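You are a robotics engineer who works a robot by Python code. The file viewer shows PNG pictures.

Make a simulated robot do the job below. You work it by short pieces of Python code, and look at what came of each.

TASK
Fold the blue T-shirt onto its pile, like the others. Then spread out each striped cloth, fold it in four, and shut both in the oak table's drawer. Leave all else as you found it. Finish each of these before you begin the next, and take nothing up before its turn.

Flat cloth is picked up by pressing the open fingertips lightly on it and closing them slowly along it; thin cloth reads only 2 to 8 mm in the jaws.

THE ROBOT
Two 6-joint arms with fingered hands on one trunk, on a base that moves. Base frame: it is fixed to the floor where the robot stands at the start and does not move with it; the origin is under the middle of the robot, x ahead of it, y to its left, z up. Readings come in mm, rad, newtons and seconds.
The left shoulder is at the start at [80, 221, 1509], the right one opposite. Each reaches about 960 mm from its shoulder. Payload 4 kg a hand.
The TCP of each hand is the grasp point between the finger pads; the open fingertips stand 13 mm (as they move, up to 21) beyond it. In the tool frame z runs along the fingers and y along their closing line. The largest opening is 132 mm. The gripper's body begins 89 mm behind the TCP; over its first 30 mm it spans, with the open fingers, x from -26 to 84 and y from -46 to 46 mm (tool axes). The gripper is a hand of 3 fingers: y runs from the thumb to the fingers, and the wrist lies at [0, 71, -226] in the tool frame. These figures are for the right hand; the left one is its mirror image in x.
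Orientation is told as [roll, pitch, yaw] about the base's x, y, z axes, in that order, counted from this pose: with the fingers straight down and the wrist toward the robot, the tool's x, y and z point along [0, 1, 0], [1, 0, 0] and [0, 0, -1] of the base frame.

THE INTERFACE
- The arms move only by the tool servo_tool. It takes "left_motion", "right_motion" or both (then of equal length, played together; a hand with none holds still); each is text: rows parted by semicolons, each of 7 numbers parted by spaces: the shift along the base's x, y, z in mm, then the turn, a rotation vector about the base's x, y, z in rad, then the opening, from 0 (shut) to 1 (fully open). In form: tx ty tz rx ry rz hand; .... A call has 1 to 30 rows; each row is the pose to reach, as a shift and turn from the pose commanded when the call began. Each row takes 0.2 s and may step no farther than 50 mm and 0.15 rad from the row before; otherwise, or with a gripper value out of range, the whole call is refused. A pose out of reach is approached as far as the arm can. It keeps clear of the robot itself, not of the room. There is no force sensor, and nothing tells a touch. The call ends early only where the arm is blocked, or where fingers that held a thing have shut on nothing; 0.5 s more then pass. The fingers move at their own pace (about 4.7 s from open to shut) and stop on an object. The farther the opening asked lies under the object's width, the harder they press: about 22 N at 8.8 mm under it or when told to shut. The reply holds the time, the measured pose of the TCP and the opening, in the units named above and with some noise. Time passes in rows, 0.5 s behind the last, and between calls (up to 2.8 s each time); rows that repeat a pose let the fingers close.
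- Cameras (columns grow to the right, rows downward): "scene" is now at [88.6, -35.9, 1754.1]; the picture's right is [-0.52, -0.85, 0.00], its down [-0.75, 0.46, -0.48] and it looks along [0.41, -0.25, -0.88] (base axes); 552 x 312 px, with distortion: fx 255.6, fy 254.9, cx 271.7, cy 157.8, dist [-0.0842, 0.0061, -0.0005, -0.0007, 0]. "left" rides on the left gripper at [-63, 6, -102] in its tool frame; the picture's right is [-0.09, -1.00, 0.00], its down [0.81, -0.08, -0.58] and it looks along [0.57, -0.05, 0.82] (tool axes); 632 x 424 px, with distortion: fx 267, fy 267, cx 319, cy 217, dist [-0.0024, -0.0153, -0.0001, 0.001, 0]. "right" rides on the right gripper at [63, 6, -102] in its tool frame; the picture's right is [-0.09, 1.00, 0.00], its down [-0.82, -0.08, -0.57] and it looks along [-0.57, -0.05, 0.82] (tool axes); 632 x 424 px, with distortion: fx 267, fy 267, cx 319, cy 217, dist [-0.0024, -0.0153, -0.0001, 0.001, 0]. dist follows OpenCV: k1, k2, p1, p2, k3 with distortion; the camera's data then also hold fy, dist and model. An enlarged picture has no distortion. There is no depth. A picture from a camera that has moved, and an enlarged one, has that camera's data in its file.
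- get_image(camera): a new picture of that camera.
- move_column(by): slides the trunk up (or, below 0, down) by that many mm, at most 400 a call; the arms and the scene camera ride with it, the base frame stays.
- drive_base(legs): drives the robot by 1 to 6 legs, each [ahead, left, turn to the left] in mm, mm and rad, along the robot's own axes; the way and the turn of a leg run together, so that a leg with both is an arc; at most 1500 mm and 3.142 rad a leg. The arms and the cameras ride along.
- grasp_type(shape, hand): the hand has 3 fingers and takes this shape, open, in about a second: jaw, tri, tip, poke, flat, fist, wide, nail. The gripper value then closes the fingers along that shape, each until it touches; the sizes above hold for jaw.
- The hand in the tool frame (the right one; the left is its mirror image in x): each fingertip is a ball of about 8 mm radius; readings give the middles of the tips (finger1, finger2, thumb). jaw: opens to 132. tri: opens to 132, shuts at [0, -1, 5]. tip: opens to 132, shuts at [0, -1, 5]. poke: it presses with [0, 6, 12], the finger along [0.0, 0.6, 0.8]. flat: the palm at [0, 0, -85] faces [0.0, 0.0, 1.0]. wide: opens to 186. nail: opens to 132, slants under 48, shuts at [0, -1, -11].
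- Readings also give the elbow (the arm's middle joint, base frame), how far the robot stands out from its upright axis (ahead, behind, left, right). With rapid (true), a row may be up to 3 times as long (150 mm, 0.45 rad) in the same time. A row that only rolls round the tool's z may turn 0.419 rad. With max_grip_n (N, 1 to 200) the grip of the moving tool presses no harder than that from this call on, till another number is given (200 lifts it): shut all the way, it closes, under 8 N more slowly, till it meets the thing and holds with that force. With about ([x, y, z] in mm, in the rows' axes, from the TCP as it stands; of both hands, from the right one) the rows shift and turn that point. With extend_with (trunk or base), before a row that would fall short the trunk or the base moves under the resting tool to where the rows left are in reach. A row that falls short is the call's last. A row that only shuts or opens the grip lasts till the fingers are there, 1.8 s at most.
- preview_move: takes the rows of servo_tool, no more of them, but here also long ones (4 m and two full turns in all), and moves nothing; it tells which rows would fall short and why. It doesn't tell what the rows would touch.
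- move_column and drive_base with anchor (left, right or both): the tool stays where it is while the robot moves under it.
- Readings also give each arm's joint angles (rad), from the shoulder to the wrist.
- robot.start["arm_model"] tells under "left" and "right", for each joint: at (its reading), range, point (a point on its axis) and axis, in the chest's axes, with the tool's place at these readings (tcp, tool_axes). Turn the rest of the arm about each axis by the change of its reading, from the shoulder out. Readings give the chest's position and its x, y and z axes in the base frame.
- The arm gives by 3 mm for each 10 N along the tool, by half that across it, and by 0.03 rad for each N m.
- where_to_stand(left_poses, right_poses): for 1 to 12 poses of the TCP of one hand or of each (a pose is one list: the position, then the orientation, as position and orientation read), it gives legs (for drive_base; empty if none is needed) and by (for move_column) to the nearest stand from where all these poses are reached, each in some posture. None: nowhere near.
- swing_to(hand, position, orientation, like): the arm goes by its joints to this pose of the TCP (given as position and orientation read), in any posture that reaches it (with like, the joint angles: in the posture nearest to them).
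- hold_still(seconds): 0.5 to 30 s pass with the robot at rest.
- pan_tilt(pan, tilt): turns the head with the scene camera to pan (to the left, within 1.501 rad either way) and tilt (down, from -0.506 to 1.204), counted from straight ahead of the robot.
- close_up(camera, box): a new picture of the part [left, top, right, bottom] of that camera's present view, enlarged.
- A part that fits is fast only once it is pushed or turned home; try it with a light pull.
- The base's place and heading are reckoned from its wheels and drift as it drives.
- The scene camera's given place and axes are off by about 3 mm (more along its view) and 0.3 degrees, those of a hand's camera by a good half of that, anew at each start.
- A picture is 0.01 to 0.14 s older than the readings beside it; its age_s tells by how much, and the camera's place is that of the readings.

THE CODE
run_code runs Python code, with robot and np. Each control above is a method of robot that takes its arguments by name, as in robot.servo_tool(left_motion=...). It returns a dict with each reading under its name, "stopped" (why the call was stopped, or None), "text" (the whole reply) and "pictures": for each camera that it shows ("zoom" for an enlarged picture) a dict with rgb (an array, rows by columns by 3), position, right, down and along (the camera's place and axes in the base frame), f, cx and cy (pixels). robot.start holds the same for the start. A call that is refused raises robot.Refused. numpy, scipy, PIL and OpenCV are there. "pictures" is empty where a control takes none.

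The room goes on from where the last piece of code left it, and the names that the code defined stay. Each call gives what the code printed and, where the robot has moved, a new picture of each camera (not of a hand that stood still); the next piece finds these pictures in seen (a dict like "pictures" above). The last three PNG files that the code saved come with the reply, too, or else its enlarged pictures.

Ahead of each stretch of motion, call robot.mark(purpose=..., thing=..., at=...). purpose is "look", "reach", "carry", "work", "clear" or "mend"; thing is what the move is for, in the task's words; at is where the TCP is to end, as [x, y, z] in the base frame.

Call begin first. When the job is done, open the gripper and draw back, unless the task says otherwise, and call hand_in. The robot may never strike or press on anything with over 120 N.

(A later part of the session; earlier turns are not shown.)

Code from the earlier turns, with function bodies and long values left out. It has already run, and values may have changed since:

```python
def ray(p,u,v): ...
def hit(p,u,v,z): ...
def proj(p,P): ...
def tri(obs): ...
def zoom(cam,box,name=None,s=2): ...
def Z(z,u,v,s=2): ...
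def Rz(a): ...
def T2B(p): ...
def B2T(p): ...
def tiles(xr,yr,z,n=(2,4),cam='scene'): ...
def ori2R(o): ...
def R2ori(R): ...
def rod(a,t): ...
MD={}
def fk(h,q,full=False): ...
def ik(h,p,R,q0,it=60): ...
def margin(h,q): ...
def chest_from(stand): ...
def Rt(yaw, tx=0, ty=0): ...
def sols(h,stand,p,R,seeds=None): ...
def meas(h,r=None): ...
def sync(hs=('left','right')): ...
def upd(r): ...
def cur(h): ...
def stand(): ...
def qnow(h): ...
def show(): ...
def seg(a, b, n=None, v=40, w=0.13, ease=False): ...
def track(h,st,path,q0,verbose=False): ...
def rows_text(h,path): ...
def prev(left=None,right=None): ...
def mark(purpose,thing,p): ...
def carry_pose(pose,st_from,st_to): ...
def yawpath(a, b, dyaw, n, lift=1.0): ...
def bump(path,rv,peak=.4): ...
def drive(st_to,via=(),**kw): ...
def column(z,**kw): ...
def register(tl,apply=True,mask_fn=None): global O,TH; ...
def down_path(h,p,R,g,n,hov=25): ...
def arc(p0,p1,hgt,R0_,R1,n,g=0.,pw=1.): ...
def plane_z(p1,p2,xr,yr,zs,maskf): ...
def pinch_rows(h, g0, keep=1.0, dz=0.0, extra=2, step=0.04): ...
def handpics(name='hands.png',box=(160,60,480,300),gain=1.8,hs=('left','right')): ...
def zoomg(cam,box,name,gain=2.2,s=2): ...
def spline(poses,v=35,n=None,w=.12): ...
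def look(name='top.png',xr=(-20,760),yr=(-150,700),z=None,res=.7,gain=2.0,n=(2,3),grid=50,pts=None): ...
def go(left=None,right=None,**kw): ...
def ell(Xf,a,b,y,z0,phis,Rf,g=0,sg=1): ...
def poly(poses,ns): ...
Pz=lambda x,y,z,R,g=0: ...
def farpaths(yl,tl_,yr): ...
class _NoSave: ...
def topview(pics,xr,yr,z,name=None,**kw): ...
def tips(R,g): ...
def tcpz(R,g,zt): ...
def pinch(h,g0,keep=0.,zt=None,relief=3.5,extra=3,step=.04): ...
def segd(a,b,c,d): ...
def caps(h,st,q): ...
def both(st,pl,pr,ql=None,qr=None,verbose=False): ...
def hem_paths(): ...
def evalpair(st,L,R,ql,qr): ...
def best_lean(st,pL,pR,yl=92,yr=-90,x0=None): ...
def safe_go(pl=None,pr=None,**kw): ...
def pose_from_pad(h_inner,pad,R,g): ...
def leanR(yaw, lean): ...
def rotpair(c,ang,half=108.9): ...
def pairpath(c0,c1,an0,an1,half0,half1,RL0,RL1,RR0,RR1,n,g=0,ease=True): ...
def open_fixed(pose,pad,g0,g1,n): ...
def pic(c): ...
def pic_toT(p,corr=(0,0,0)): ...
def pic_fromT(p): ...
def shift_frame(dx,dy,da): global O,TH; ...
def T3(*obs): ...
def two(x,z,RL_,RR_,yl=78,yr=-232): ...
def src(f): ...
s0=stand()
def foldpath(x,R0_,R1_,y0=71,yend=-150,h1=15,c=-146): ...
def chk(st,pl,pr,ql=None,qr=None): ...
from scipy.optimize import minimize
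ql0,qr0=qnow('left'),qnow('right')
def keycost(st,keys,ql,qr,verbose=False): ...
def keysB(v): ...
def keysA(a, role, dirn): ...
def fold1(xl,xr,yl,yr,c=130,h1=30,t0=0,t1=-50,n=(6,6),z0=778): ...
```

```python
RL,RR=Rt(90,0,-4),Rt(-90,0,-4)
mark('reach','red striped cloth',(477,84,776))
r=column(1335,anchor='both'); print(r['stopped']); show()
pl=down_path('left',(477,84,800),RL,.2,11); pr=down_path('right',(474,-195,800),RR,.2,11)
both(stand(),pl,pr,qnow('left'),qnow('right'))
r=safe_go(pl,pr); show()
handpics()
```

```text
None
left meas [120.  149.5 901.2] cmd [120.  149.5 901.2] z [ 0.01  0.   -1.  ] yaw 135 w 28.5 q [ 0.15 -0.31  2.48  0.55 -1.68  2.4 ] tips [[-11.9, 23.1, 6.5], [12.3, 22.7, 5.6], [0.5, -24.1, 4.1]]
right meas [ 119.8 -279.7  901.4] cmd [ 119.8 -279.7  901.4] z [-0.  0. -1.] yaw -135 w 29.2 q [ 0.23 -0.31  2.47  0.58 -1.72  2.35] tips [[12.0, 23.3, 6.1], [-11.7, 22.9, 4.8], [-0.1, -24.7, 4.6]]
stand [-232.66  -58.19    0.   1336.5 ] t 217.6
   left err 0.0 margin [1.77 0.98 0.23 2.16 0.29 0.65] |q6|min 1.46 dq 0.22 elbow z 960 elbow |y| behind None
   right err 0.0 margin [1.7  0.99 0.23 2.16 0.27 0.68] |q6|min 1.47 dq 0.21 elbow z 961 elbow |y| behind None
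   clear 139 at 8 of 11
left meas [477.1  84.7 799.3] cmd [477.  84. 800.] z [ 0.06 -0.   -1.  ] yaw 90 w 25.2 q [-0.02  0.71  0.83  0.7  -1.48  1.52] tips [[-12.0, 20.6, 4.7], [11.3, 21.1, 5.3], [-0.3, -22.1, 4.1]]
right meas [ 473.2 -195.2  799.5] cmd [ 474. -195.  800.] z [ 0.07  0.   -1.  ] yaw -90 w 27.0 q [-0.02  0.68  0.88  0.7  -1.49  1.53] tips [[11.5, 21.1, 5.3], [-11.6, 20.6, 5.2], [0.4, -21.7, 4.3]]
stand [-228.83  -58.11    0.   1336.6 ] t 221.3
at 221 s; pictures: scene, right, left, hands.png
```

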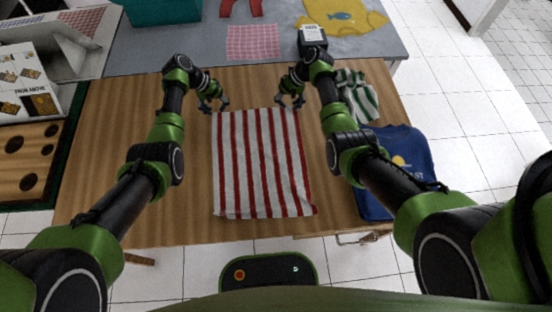

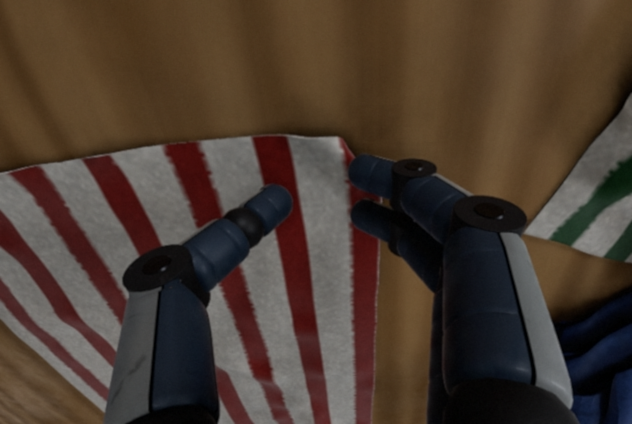

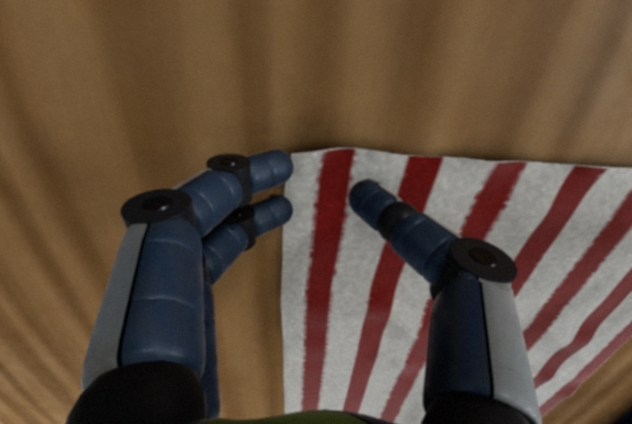

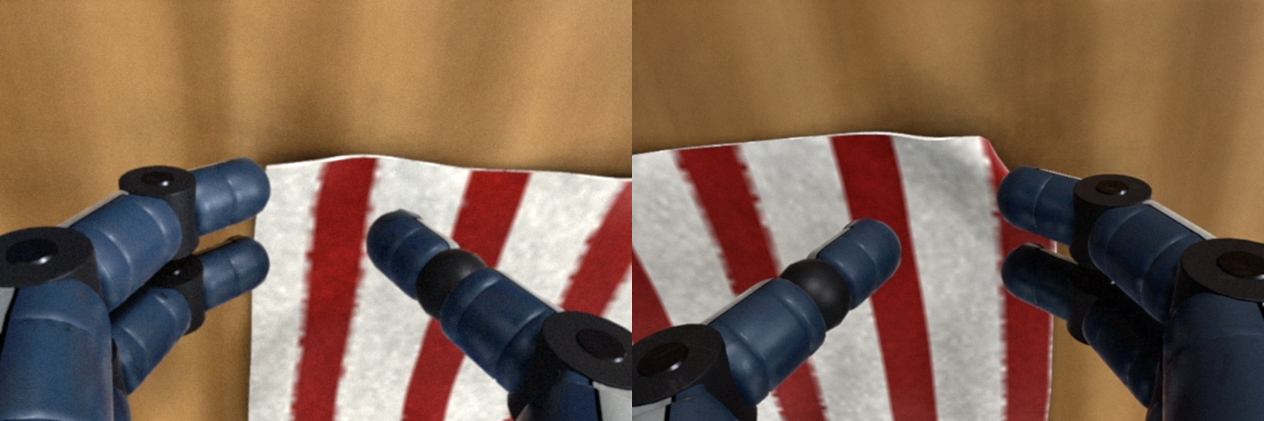

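```python
from PIL import Image
def handtop(name='ht.png',z=765,R=60,res=.2,gain=1.8,hs=('left','right'),pts=None,ctr=None):
    ims=[]
    for h in hs:
        p,Rm,g=cur(h); c=p if ctr is None else ctr[h]
        P=[tuple((p+t)[:2]) for t in tips(Rm,g)] if pts is None else pts[h]
        topview([pic(h)],(round(c[0]-R,-1),round(c[0]+R,-1)),(round(c[1]-R,-1),round(c[1]+R,-1)),z,'_t.png',res=res,grid=10,gain=gain,pts=P)
        ims.append(np.array(Image.open('_t.png').convert('RGB')))
    import os; os.remove('_t.png')
    Image.fromarray(np.hstack(ims)).save(name)
handtop()
```

```text
at 221 s; pictures: ht.png
```

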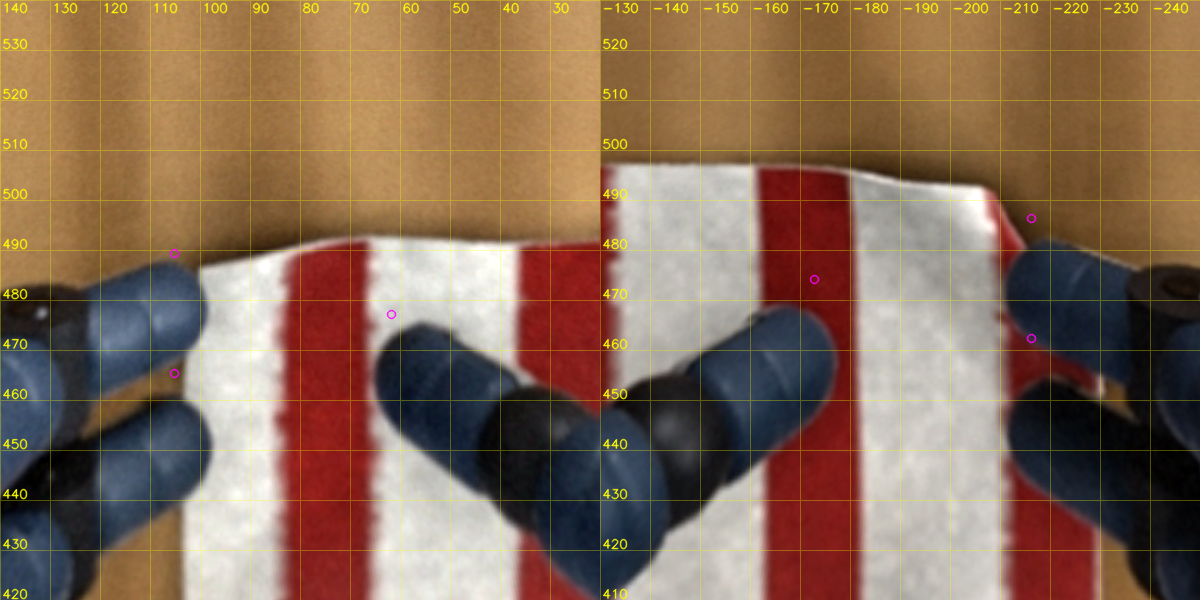

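```python
zl=tcpz(RL,.2,767.5); zr=tcpz(RR,.2,767.5)
mark('reach','red striped cloth',(469,76,zl))
pl=down_path('left',(469,76,zl),RL,.2,4); pr=down_path('right',(470,-202,zr),RR,.2,4)
go(pl,pr); show()
r=go(pinch('left',.2,keep=1),pinch('right',.2,keep=1),max_grip_n=16); print(r['stopped']); show()
handpics()
```

```text
left meas [469.   76.4 775.3] cmd [469.   76.  773.1] z [ 0.07  0.   -1.  ] yaw 90 w 25.9 q [-0.03  0.7   0.78  0.7  -1.42  1.49] tips [[-12.0, 20.6, 4.7], [12.6, 19.8, 5.2], [-0.3, -22.1, 4.1]]
right meas [ 469.5 -202.8  775.4] cmd [ 470.  -202.   773.1] z [ 0.07  0.   -1.  ] yaw -90 w 27.4 q [-0.    0.69  0.79  0.7  -1.44  1.47] tips [[11.5, 21.1, 5.3], [-12.1, 20.1, 3.3], [0.4, -21.7, 4.3]]
stand [-230.44  -58.09    0.   1336.8 ] t 222.7
None
left meas [468.9  65.5 776. ] cmd [469.   64.8 776.6] z [ 0.06 -0.   -1.  ] yaw 90 w 8.9 q [-0.05  0.69  0.79  0.7  -1.42  1.5 ] tips [[-11.6, 10.4, 4.3], [12.3, 8.5, 2.9], [-0.2, -5.9, 1.1]]
right meas [ 469.6 -191.1  776.3] cmd [ 470.  -190.8  776.6] z [ 0.07  0.   -1.  ] yaw -90 w 0.0 q [-0.02  0.68  0.81  0.7  -1.44  1.49] tips [[12.0, 1.6, 4.6], [-11.9, 1.3, 4.7], [-0.2, -2.4, 4.8]]
stand [-228.92  -58.15    0.   1336.6 ] t 225.9
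at 226 s; pictures: scene, right, left, hands.png
```

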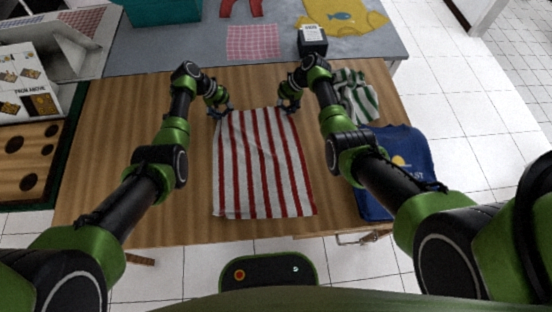

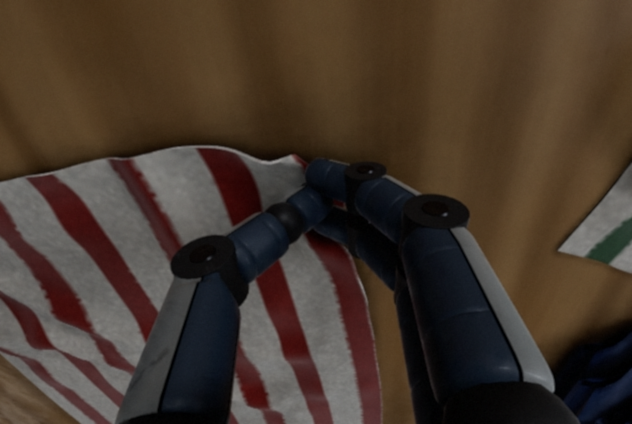

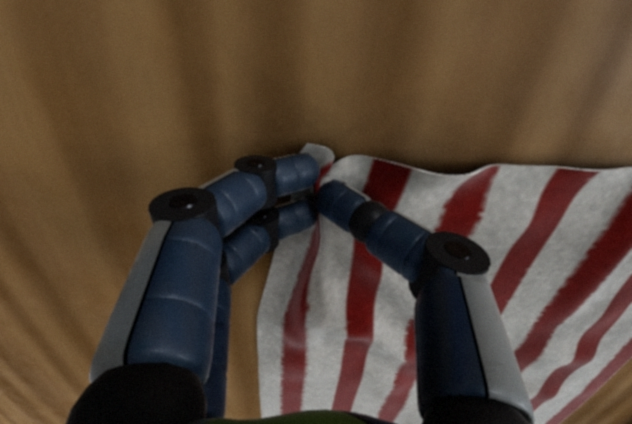

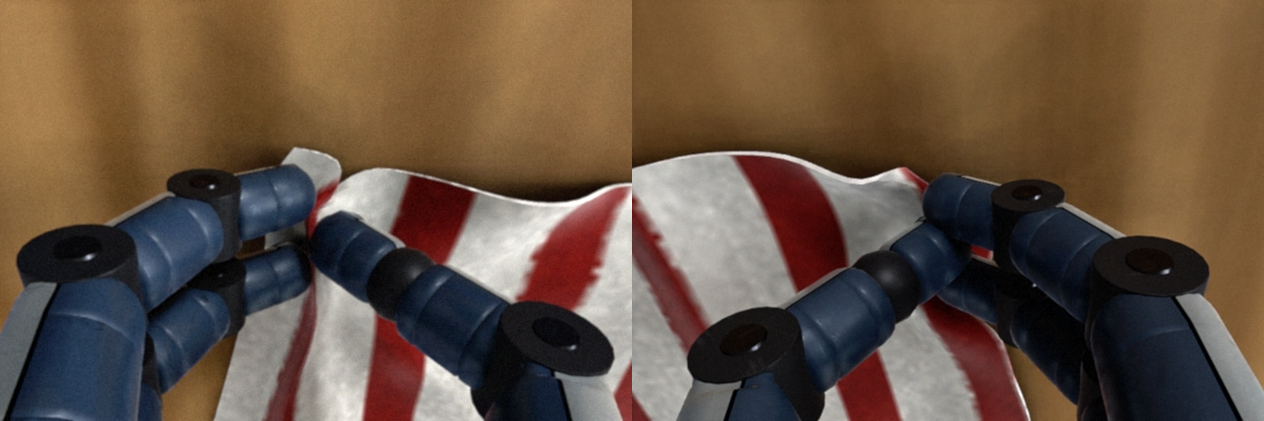

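```python
handpics(box=(240,110,400,250),gain=2.4)
handtop(R=80,res=.27)
look(xr=(0,560),yr=(-300,180),res=.6)
```

```text
at 226 s; pictures: hands.png, ht.png, top.png
```

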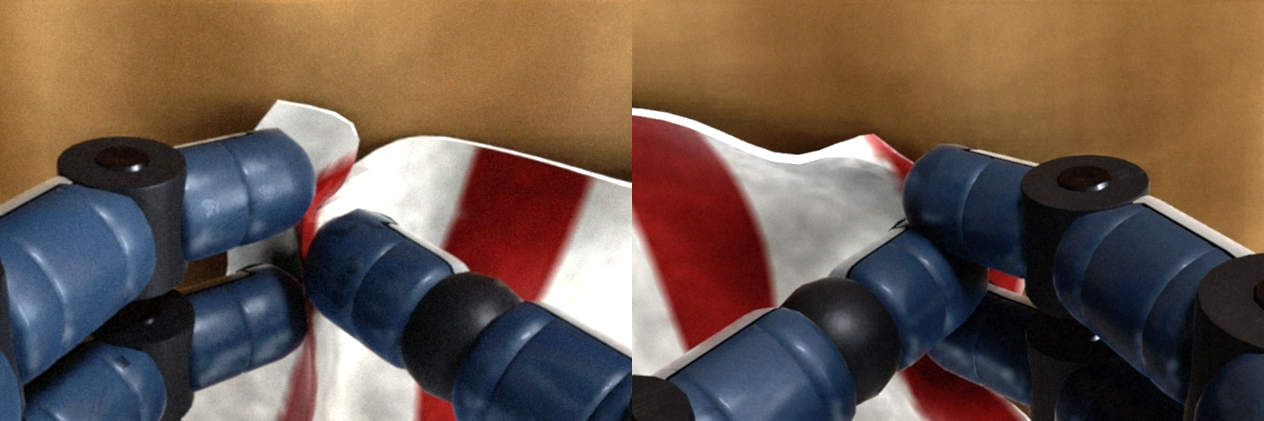

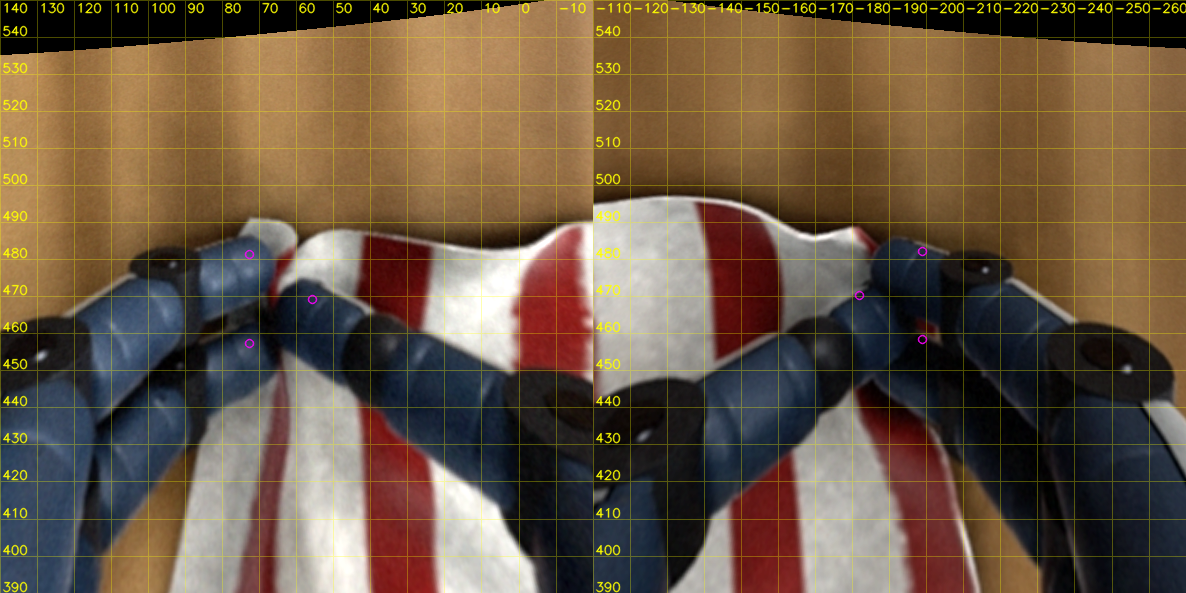

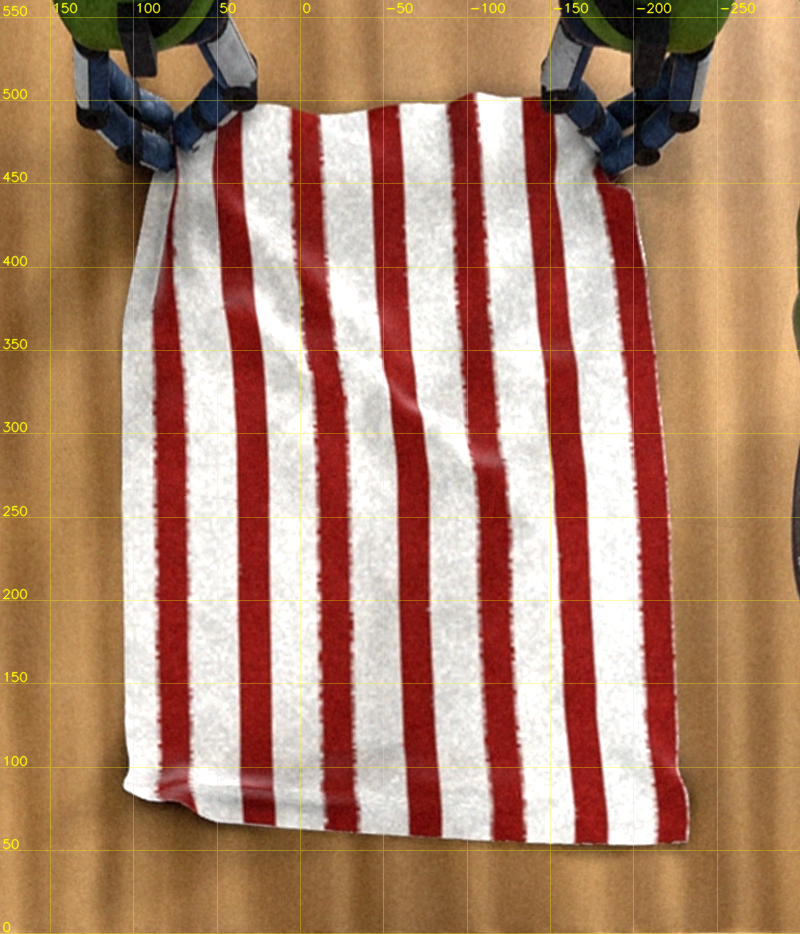

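```python
mark('mend','red striped cloth',(467,-184,776))
R2=Rt(-90,-4,-2); g0=.23
def padpose(pad_xy,which,R,g,zt):
    t=tips(R,g); c=t[:2].mean(0) if which=='fingers' else t[2]
    return (np.array([pad_xy[0]-c[0],pad_xy[1]-c[1],tcpz(R,g,zt)]),R,g)
pr=[padpose((469,-193),'fingers',Rt(-90,-2,-3),.03,780),padpose((467,-193),'fingers',R2,.09,786),padpose((467,-193),'fingers',R2,.15,787),padpose((467,-193),'fingers',R2,.21,785),padpose((467,-193),'fingers',R2,g0,779),padpose((467,-193),'fingers',R2,g0,772),padpose((467,-193),'fingers',R2,g0,766.5)]
r=go(None,pr); print(r['stopped']); show()
handtop(R=70,res=.2,hs=('right',))
```

```text
None
left meas [468.3  65.7 776.3] cmd [469.   64.8 776.6] z [ 0.06 -0.   -1.  ] yaw 90 w 8.9 q [-0.05  0.7   0.78  0.71 -1.42  1.5 ] tips [[-11.6, 10.4, 4.3], [12.3, 8.5, 2.9], [-0.2, -5.9, 1.1]]
right meas [ 466.5 -168.3  776. ] cmd [ 466.9 -169.5  772.3] z [ 0.04 -0.06 -1.  ] yaw -90 w 30.0 q [-0.08  0.71  0.76  0.64 -1.41  1.55] tips [[11.6, 23.1, 5.8], [-12.5, 23.0, 5.6], [0.1, -23.5, 3.5]]
stand [-230.33  -57.83    0.   1336.7 ] t 227.9
at 228 s; pictures: scene, right, ht.png
```

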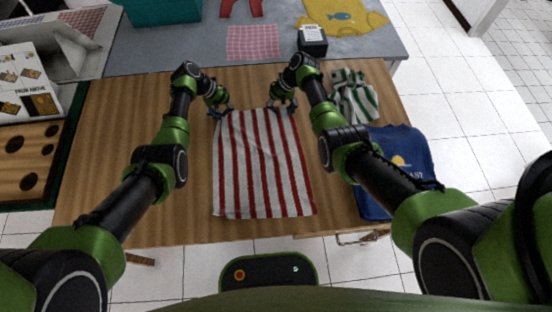

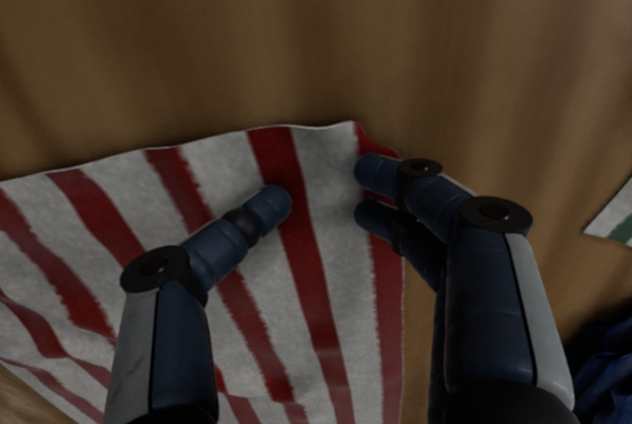

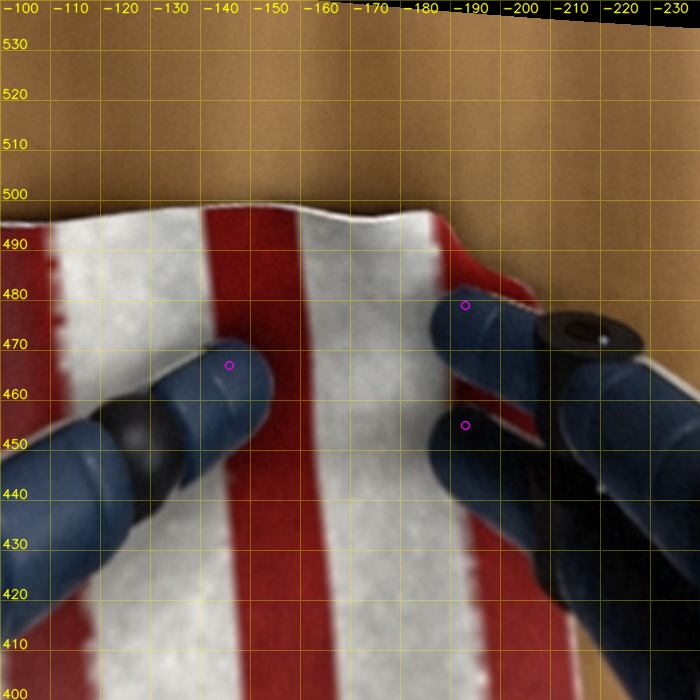

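```python
r=go(None,pinch('right',g0,keep=-1,zt=767.5),max_grip_n=16); print(r['stopped']); show()
handpics(box=(240,110,400,250),gain=2.4)
```

```text
None
left meas [469.   65.5 776.1] cmd [469.   64.8 776.6] z [ 0.06 -0.   -1.  ] yaw 90 w 7.8 q [-0.05  0.69  0.78  0.7  -1.42  1.5 ] tips [[-12.6, 6.0, 1.6], [12.3, 8.5, 2.9], [-0.2, -4.7, -0.4]]
right meas [ 466.5 -183.1  775.5] cmd [ 466.8 -182.7  775.7] z [ 0.04 -0.07 -1.  ] yaw -90 w 0.0 q [-0.06  0.7   0.78  0.64 -1.43  1.55] tips [[12.2, 1.0, 5.5], [-12.4, 1.3, 5.1], [-0.4, -3.1, 4.3]]
stand [-229.02  -58.18    0.   1336.5 ] t 230.8
at 231 s; pictures: scene, right, hands.png
```

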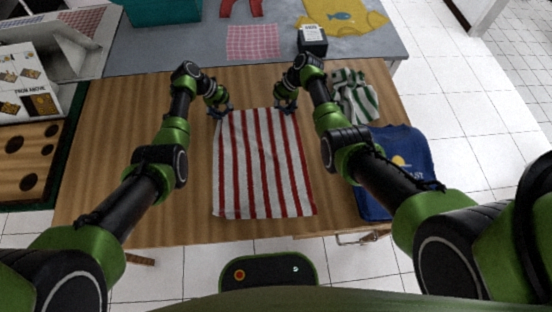

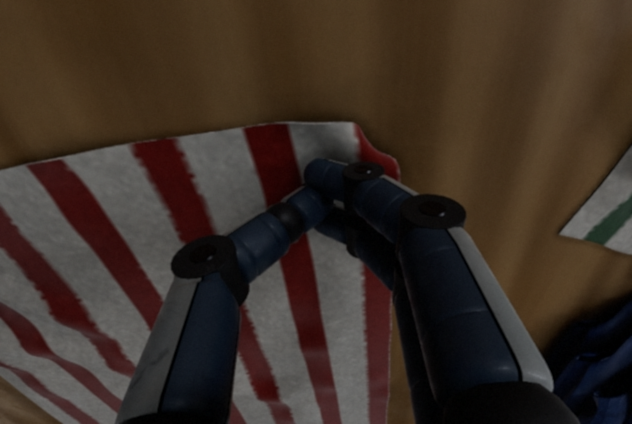

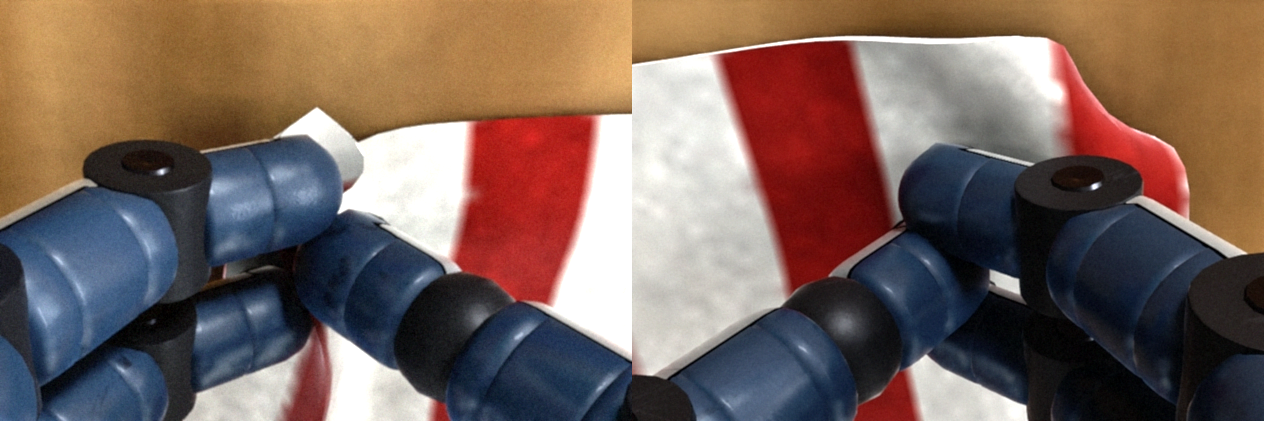

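```python
handtop(R=70,res=.2,hs=('right',))
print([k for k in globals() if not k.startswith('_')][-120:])
```

```text
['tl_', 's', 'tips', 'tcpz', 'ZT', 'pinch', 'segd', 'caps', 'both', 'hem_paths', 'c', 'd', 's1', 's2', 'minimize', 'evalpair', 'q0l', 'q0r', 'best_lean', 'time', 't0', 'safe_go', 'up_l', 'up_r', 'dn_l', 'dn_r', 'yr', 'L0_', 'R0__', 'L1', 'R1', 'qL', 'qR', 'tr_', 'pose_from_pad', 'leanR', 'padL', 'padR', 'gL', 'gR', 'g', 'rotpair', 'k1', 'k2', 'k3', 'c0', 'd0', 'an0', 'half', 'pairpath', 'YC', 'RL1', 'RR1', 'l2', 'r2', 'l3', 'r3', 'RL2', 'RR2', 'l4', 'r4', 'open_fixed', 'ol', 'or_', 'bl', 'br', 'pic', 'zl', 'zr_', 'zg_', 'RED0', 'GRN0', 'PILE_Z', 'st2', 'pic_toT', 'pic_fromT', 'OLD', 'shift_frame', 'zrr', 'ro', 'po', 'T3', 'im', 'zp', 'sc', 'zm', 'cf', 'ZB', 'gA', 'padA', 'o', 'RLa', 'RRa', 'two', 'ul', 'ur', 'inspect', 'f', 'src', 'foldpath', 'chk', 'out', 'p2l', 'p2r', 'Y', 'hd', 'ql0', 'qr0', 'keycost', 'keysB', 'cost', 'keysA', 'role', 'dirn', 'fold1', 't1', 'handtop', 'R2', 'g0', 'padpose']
at 233 s; pictures: ht.png
```

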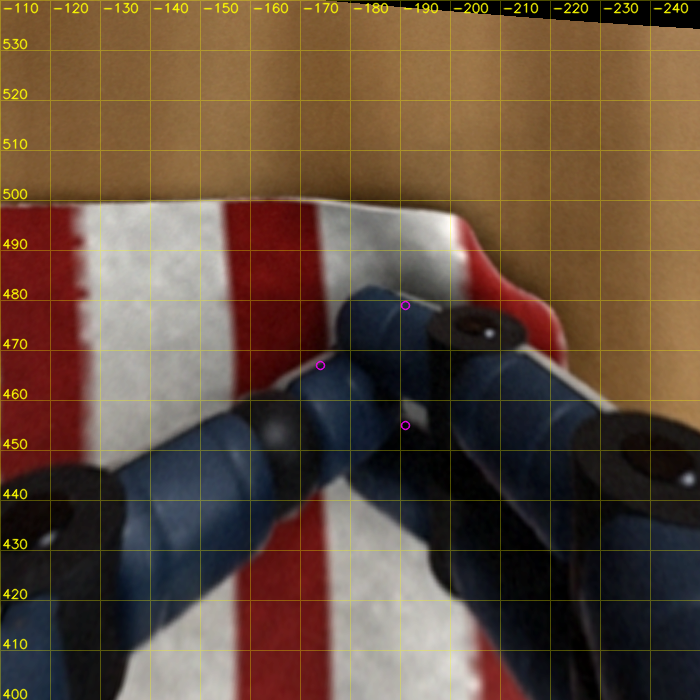

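```python
mark('mend','red striped cloth',(461,-191,776))
R2=Rt(-90,-1.3,0); g0=.26
pr=[padpose((465,-175),'thumb',Rt(-90,-3,-1),.04,781),padpose((462,-172),'thumb',R2,.10,787),padpose((461,-168),'thumb',R2,.16,788),padpose((461,-166),'thumb',R2,.22,786),padpose((461,-165),'thumb',R2,g0,780),padpose((461,-165),'thumb',R2,g0,772),padpose((461,-165),'thumb',R2,g0,767)]
r=go(None,pr); print(r['stopped']); show()
handtop(R=70,res=.2,hs=('right',))
```

```text
None
left meas [468.3  65.7 776.5] cmd [469.   64.8 776.6] z [ 0.06 -0.   -1.  ] yaw 90 w 7.0 q [-0.05  0.69  0.78  0.7  -1.42  1.5 ] tips [[-11.7, 5.0, 1.7], [12.3, 8.5, 2.9], [-0.2, -4.7, -0.4]]
right meas [ 461.2 -191.1  775.4] cmd [ 461.  -191.1  771.7] z [ 0.01 -0.02 -1.  ] yaw -90 w 34.8 q [-0.03  0.72  0.75  0.68 -1.46  1.52] tips [[12.6, 25.4, 4.7], [-11.5, 24.8, 4.9], [-0.2, -25.7, 3.8]]
stand [-230.07  -57.95    0.   1336.8 ] t 234.6
at 235 s; pictures: scene, right, ht.png
```

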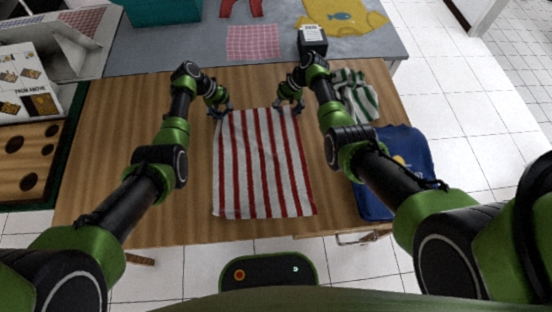

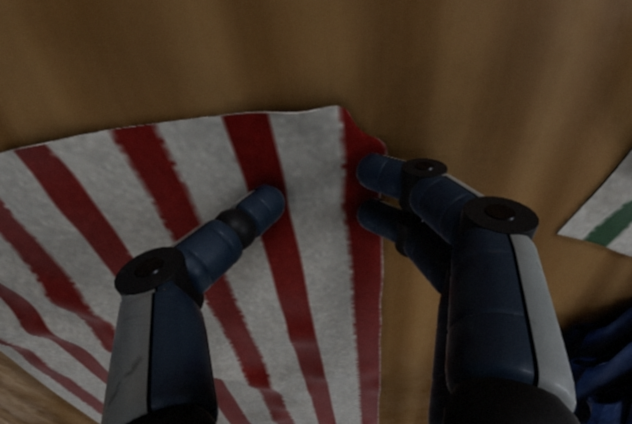

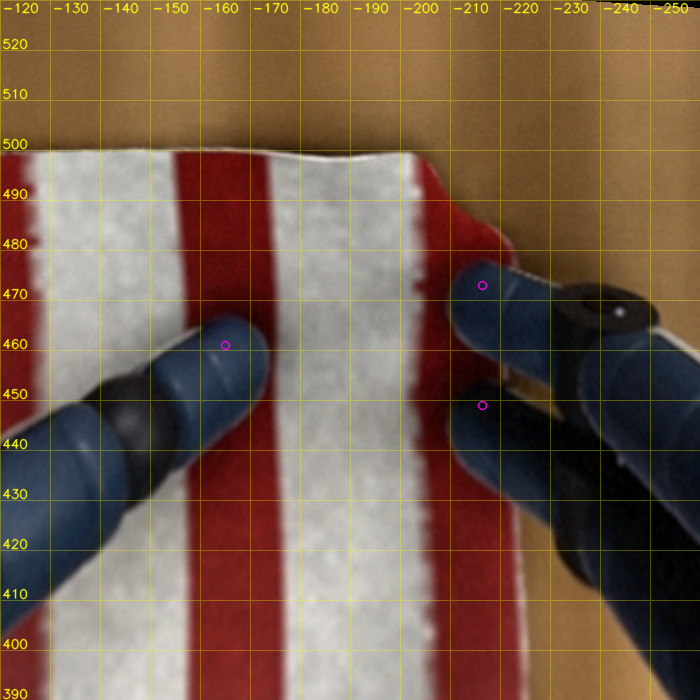

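```python
PP=pinch('right',g0,keep=1,zt=767.3)
r=go(None,PP[:3],max_grip_n=16); print(r['stopped']); show()
handpics(box=(220,90,420,260),gain=2.4,hs=('right',))
```

```text
None
left meas [468.6  65.4 776.3] cmd [469.   64.8 776.6] z [ 0.06 -0.   -1.  ] yaw 90 w 7.0 q [-0.05  0.69  0.79  0.7  -1.42  1.5 ] tips [[-11.7, 5.0, 1.7], [12.3, 8.5, 2.9], [-0.2, -4.7, -0.4]]
right meas [ 460.8 -183.9  772.3] cmd [ 461.  -183.7  771.8] z [ 0.   -0.02 -1.  ] yaw -90 w 15.9 q [-0.04  0.72  0.73  0.68 -1.45  1.52] tips [[12.7, 9.1, 2.3], [-11.8, 10.2, 2.0], [0.2, -8.0, -0.2]]
stand [-229.46  -58.14    0.   1336.7 ] t 235.7
at 236 s; pictures: scene, right, hands.png
```

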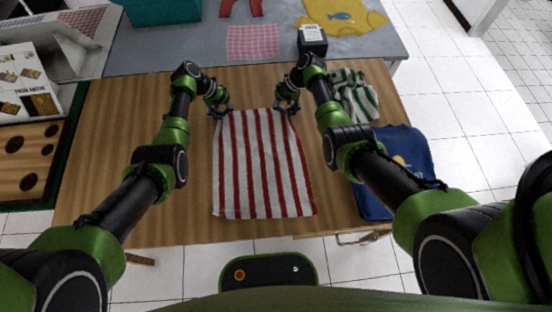

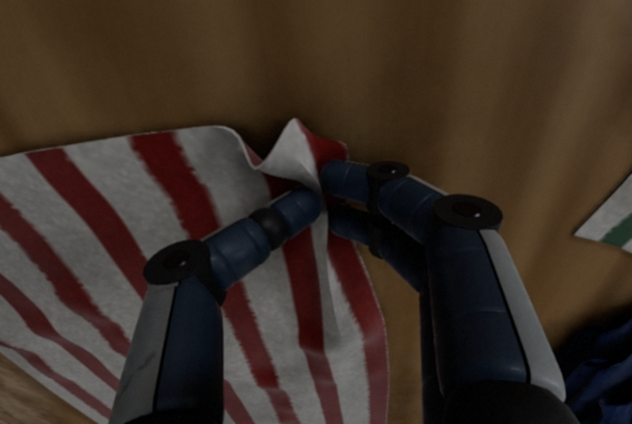

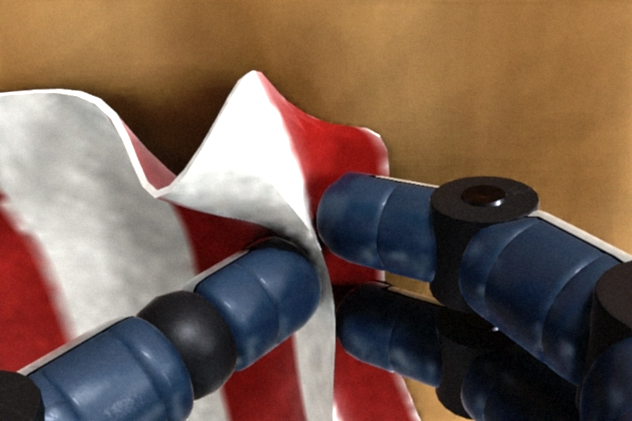

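```python
p,R,_=cur('right')
pr=[(np.array([461,-183.5,z]),R,g) for z,g in((773,.10),(774,.06),(775,.02),(775.5,0),(775.5,0),(775.5,0))]
r=go(None,pr,max_grip_n=16); print(r['stopped']); show()
mark('work','red striped cloth',(160,65,808))
a,b=cur('left'),cur('right')
pl=seg(a,Pz(a[0][0]-30,65,807,Rt(90,0,-8)),3); pr=seg(b,Pz(b[0][0]-30,-184,806,Rt(-90,0,-6)),3)
r=go(pl,pr); print(r['stopped']); show()
handpics(box=(220,90,420,260),gain=2.4)
```

```text
None
left meas [468.8  65.4 776.4] cmd [469.   64.8 776.6] z [ 0.06 -0.   -1.  ] yaw 90 w 5.2 q [-0.05  0.69  0.79  0.7  -1.42  1.5 ] tips [[-13.2, 3.3, 2.9], [11.3, 7.6, 3.9], [-0.4, -4.9, 0.9]]
right meas [ 460.4 -183.8  774.5] cmd [ 461.  -183.5  775.5] z [ 0.   -0.02 -1.  ] yaw -90 w 7.4 q [-0.04  0.71  0.75  0.68 -1.46  1.53] tips [[11.4, 6.9, 2.7], [-12.3, 7.5, 4.4], [0.0, -10.0, 1.7]]
stand [-229.05  -58.09    0.   1336.6 ] t 238.1
None
left meas [438.2  65.4 806.5] cmd [439.  65. 807.] z [ 0.13  0.   -0.99] yaw 90 w 5.2 q [-0.05  0.51  1.18  0.69 -1.53  1.6 ] tips [[-13.2, 3.3, 2.9], [11.3, 7.6, 3.9], [-0.4, -4.9, 0.9]]
right meas [ 430.6 -183.8  805.8] cmd [ 431. -184.  806.] z [ 0.1  -0.   -0.99] yaw -90 w 7.0 q [-0.04  0.5   1.2   0.69 -1.56  1.62] tips [[11.4, 6.9, 2.7], [-12.3, 7.5, 4.4], [0.0, -10.0, 1.7]]
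stand [-229.33  -58.2     0.   1336.6 ] t 240.1
at 240 s; pictures: scene, right, left, hands.png
```

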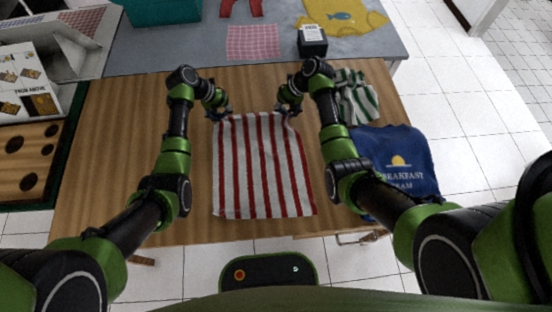

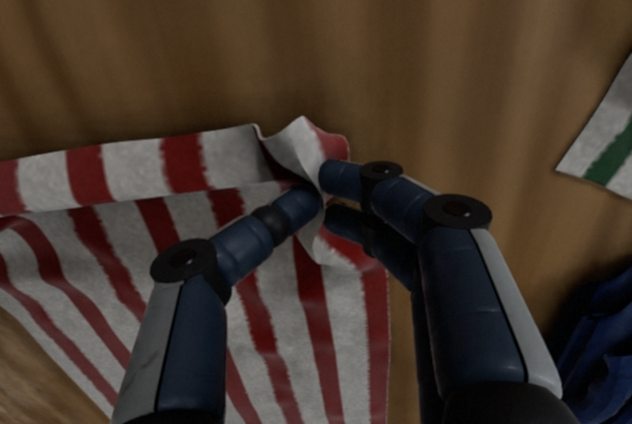

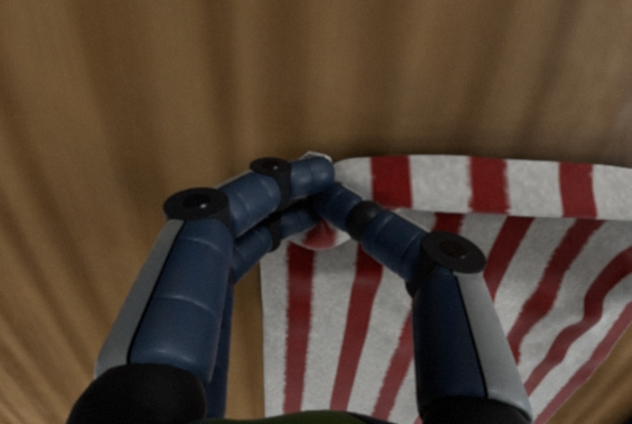

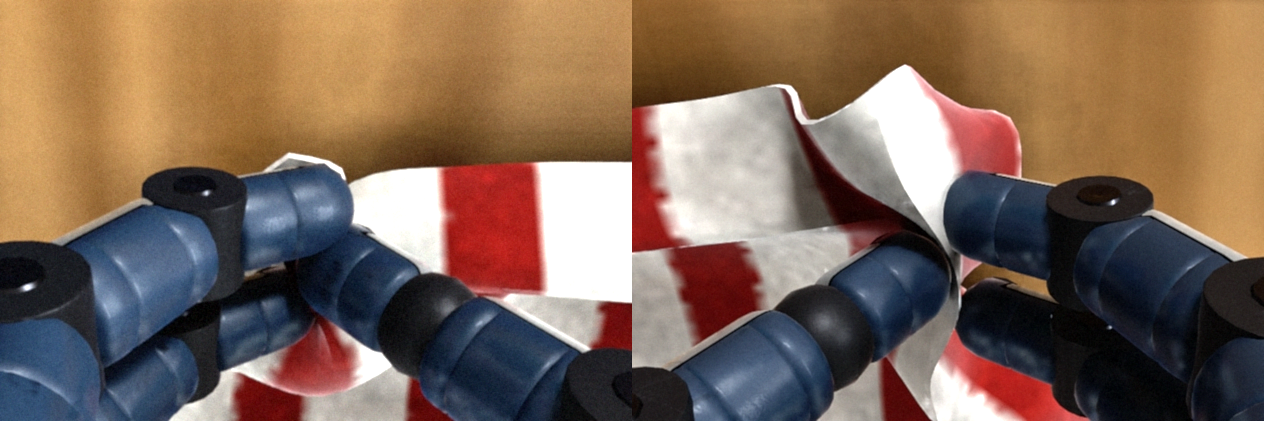

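```python
a,b=cur('left'),cur('right')
def ftail(a,yaw,c,y,t1=-62,h1=32,z0=776,n=(5,6)):
    x0=a[0][0]+(a[0][2]-z0); xa=(x0+c)/2; ha=x0-xa
    return poly([a,Pz(xa,y,z0+ha,Rt(yaw,0,-42)),Pz(c+h1,y,z0+h1,Rt(yaw,0,t1))],n)
pl=ftail(a,90,120,66); pr=ftail(b,-90,130,-186)
both(stand(),pl,pr,qnow('left'),qnow('right'))
r=safe_go(pl,pr); print(r['stopped']); show()
look(xr=(0,520),yr=(-300,180),res=.6); handpics(box=(110,20,530,330))
```

```text
left err 0.0 margin [1.61 0.44 0.27 1.65 0.46 1.38] |q6|min 0.5 dq 0.28 elbow z 960 elbow |y| behind 242
   right err 0.0 margin [1.69 0.46 0.29 1.64 0.43 1.37] |q6|min 0.57 dq 0.26 elbow z 961 elbow |y| behind 233
   clear 110 at 0 of 11
None
left meas [150.1  66.6 808.4] cmd [152.  66. 808.] z [ 0.88  0.   -0.47] yaw 90 w 2.6 q [-0.25 -0.71  2.06  1.21 -0.52  0.53] tips [[-11.9, 3.4, 2.5], [12.4, 7.1, 4.0], [0.3, -4.1, 0.6]]
right meas [ 160.4 -185.2  808.8] cmd [ 162. -186.  808.] z [ 0.88 -0.   -0.47] yaw -90 w 7.0 q [-0.19 -0.69  2.05  1.22 -0.56  0.52] tips [[11.4, 6.9, 2.7], [-12.3, 7.5, 4.4], [0.0, -10.0, 1.7]]
stand [-234.05  -58.19    0.   1336.6 ] t 242.8
at 243 s; pictures: scene, right, left, top.png, hands.png
```

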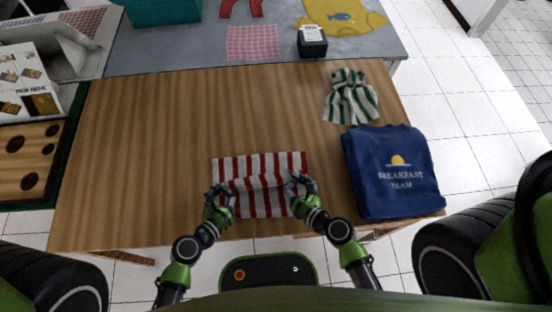

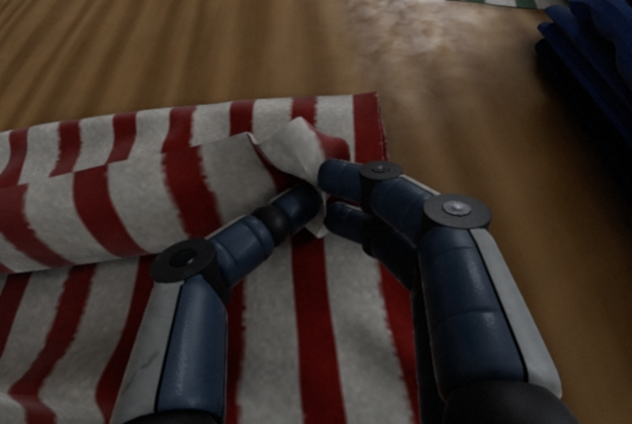

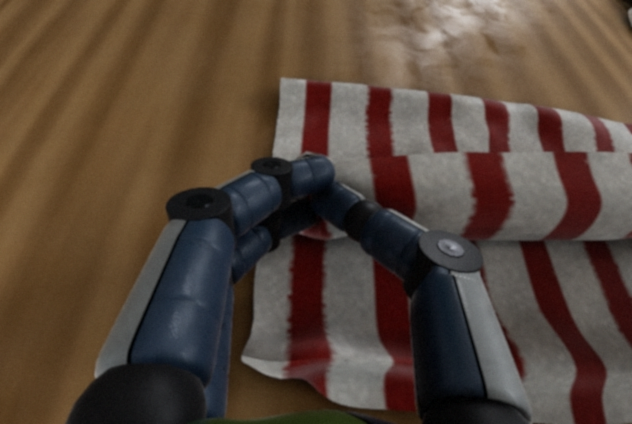

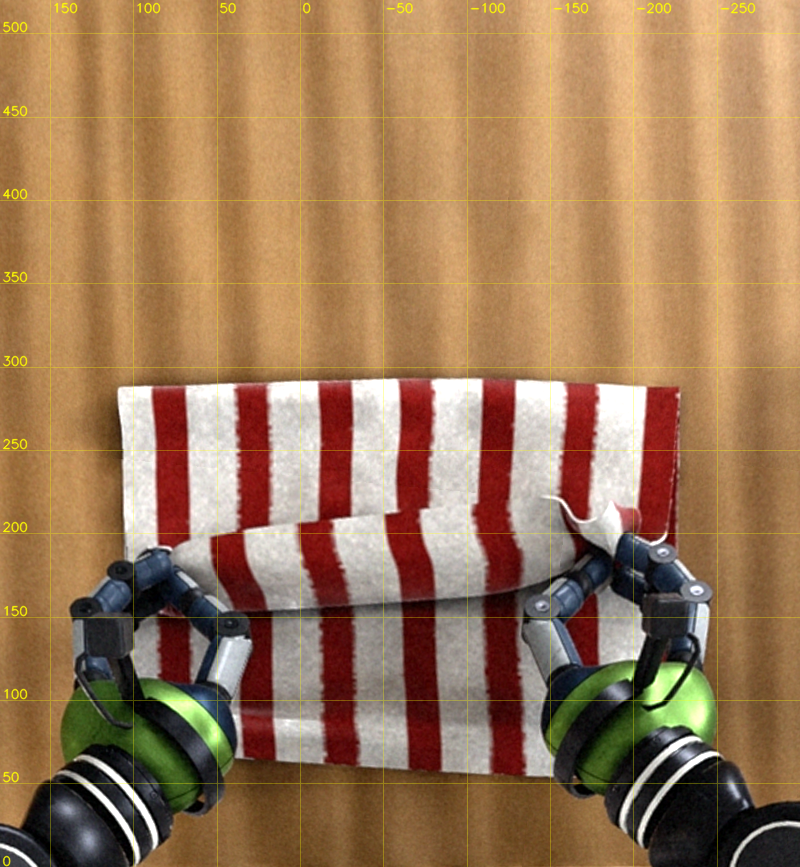

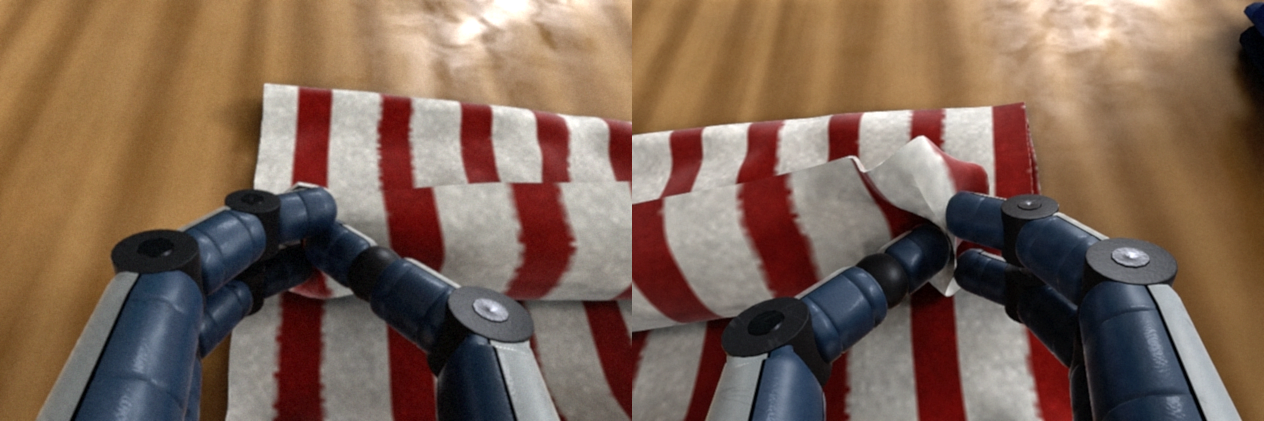

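```python
a,b=cur('left'),cur('right')
def rel(a,yaw,x,y,s):
    R=Rt(yaw,0,-74)
    P=seg(a,Pz(x,y,804,R),3)
    return P,[Pz(x,y,804,R,.06),Pz(x,y,804,R,.11),Pz(x-4,y,804,R,.16),Pz(x-18,y+s*2,804,R,.2),Pz(x-42,y+s*6,805,Rt(yaw,0,-72),.24),Pz(x-70,y+s*12,808,Rt(yaw,0,-68),.26),Pz(x-92,y+s*20,815,Rt(yaw,0,-62),.26)]
l1,l2=rel(a,90,126,67,1); r1,r2=rel(b,-90,134,-187,-1)
both(stand(),l1+l2,r1+r2,qnow('left'),qnow('right'))
print(robot.preview_move(left_motion=rows_text('left',l1+l2),right_motion=rows_text('right',r1+r2))['text'][:600])
r=safe_go(l1,r1); print(r['stopped']); show()
look(xr=(0,400),yr=(-300,180),res=.6); handpics(box=(110,20,530,330))
```

```text
left err 59.6 margin [0.1  0.13 0.44 0.01 0.   1.91] |q6|min 0.23 dq 2.43 elbow z 1030 elbow |y| behind 36
   right err 1.3 margin [1.2  0.15 0.44 0.05 1.48 1.99] |q6|min 0.12 dq 0.68 elbow z 1028 elbow |y| behind 261
   clear 113 at 0 of 10
left hand would fall short: row 9, 10 (row 9: joint 4 at its end (1 is at the shoulder); short by 20.0 mm and 0.052 rad; no clear posture reaches the last pose from here; it does with the base 0.0 mm ahead and 100.0 to the left; it does with the tool turned by [-0.122, 0.052, -0.227] rad about the base axes; with extend_with the robot looks for a place from which the rows are in reach)
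right hand would fall short: row 10 (row 10: joint 4 at its end (1 is at the shoulder); short by 13.0 mm and 0.052 rad; another posture of the arm reaches the last pose; with extend_with the robot looks for a pl
None
left meas [124.   67.1 804.2] cmd [126.  67. 804.] z [ 0.96 -0.   -0.28] yaw 90 w 2.6 q [-0.38 -0.76  1.92  2.04 -0.38 -0.39] tips [[-11.9, 3.4, 2.5], [12.4, 7.1, 4.0], [0.3, -4.1, 0.6]]
right meas [ 132.4 -186.4  804.8] cmd [ 134. -187.  804.] z [ 0.96  0.   -0.28] yaw -90 w 7.0 q [-0.3  -0.75  1.92  1.94 -0.44 -0.31] tips [[11.4, 6.9, 2.7], [-12.3, 7.5, 4.4], [0.0, -10.0, 1.7]]
stand [-234.27  -58.17    0.   1336.6 ] t 244.0
at 244 s; pictures: scene, right, left, top.png, hands.png
```

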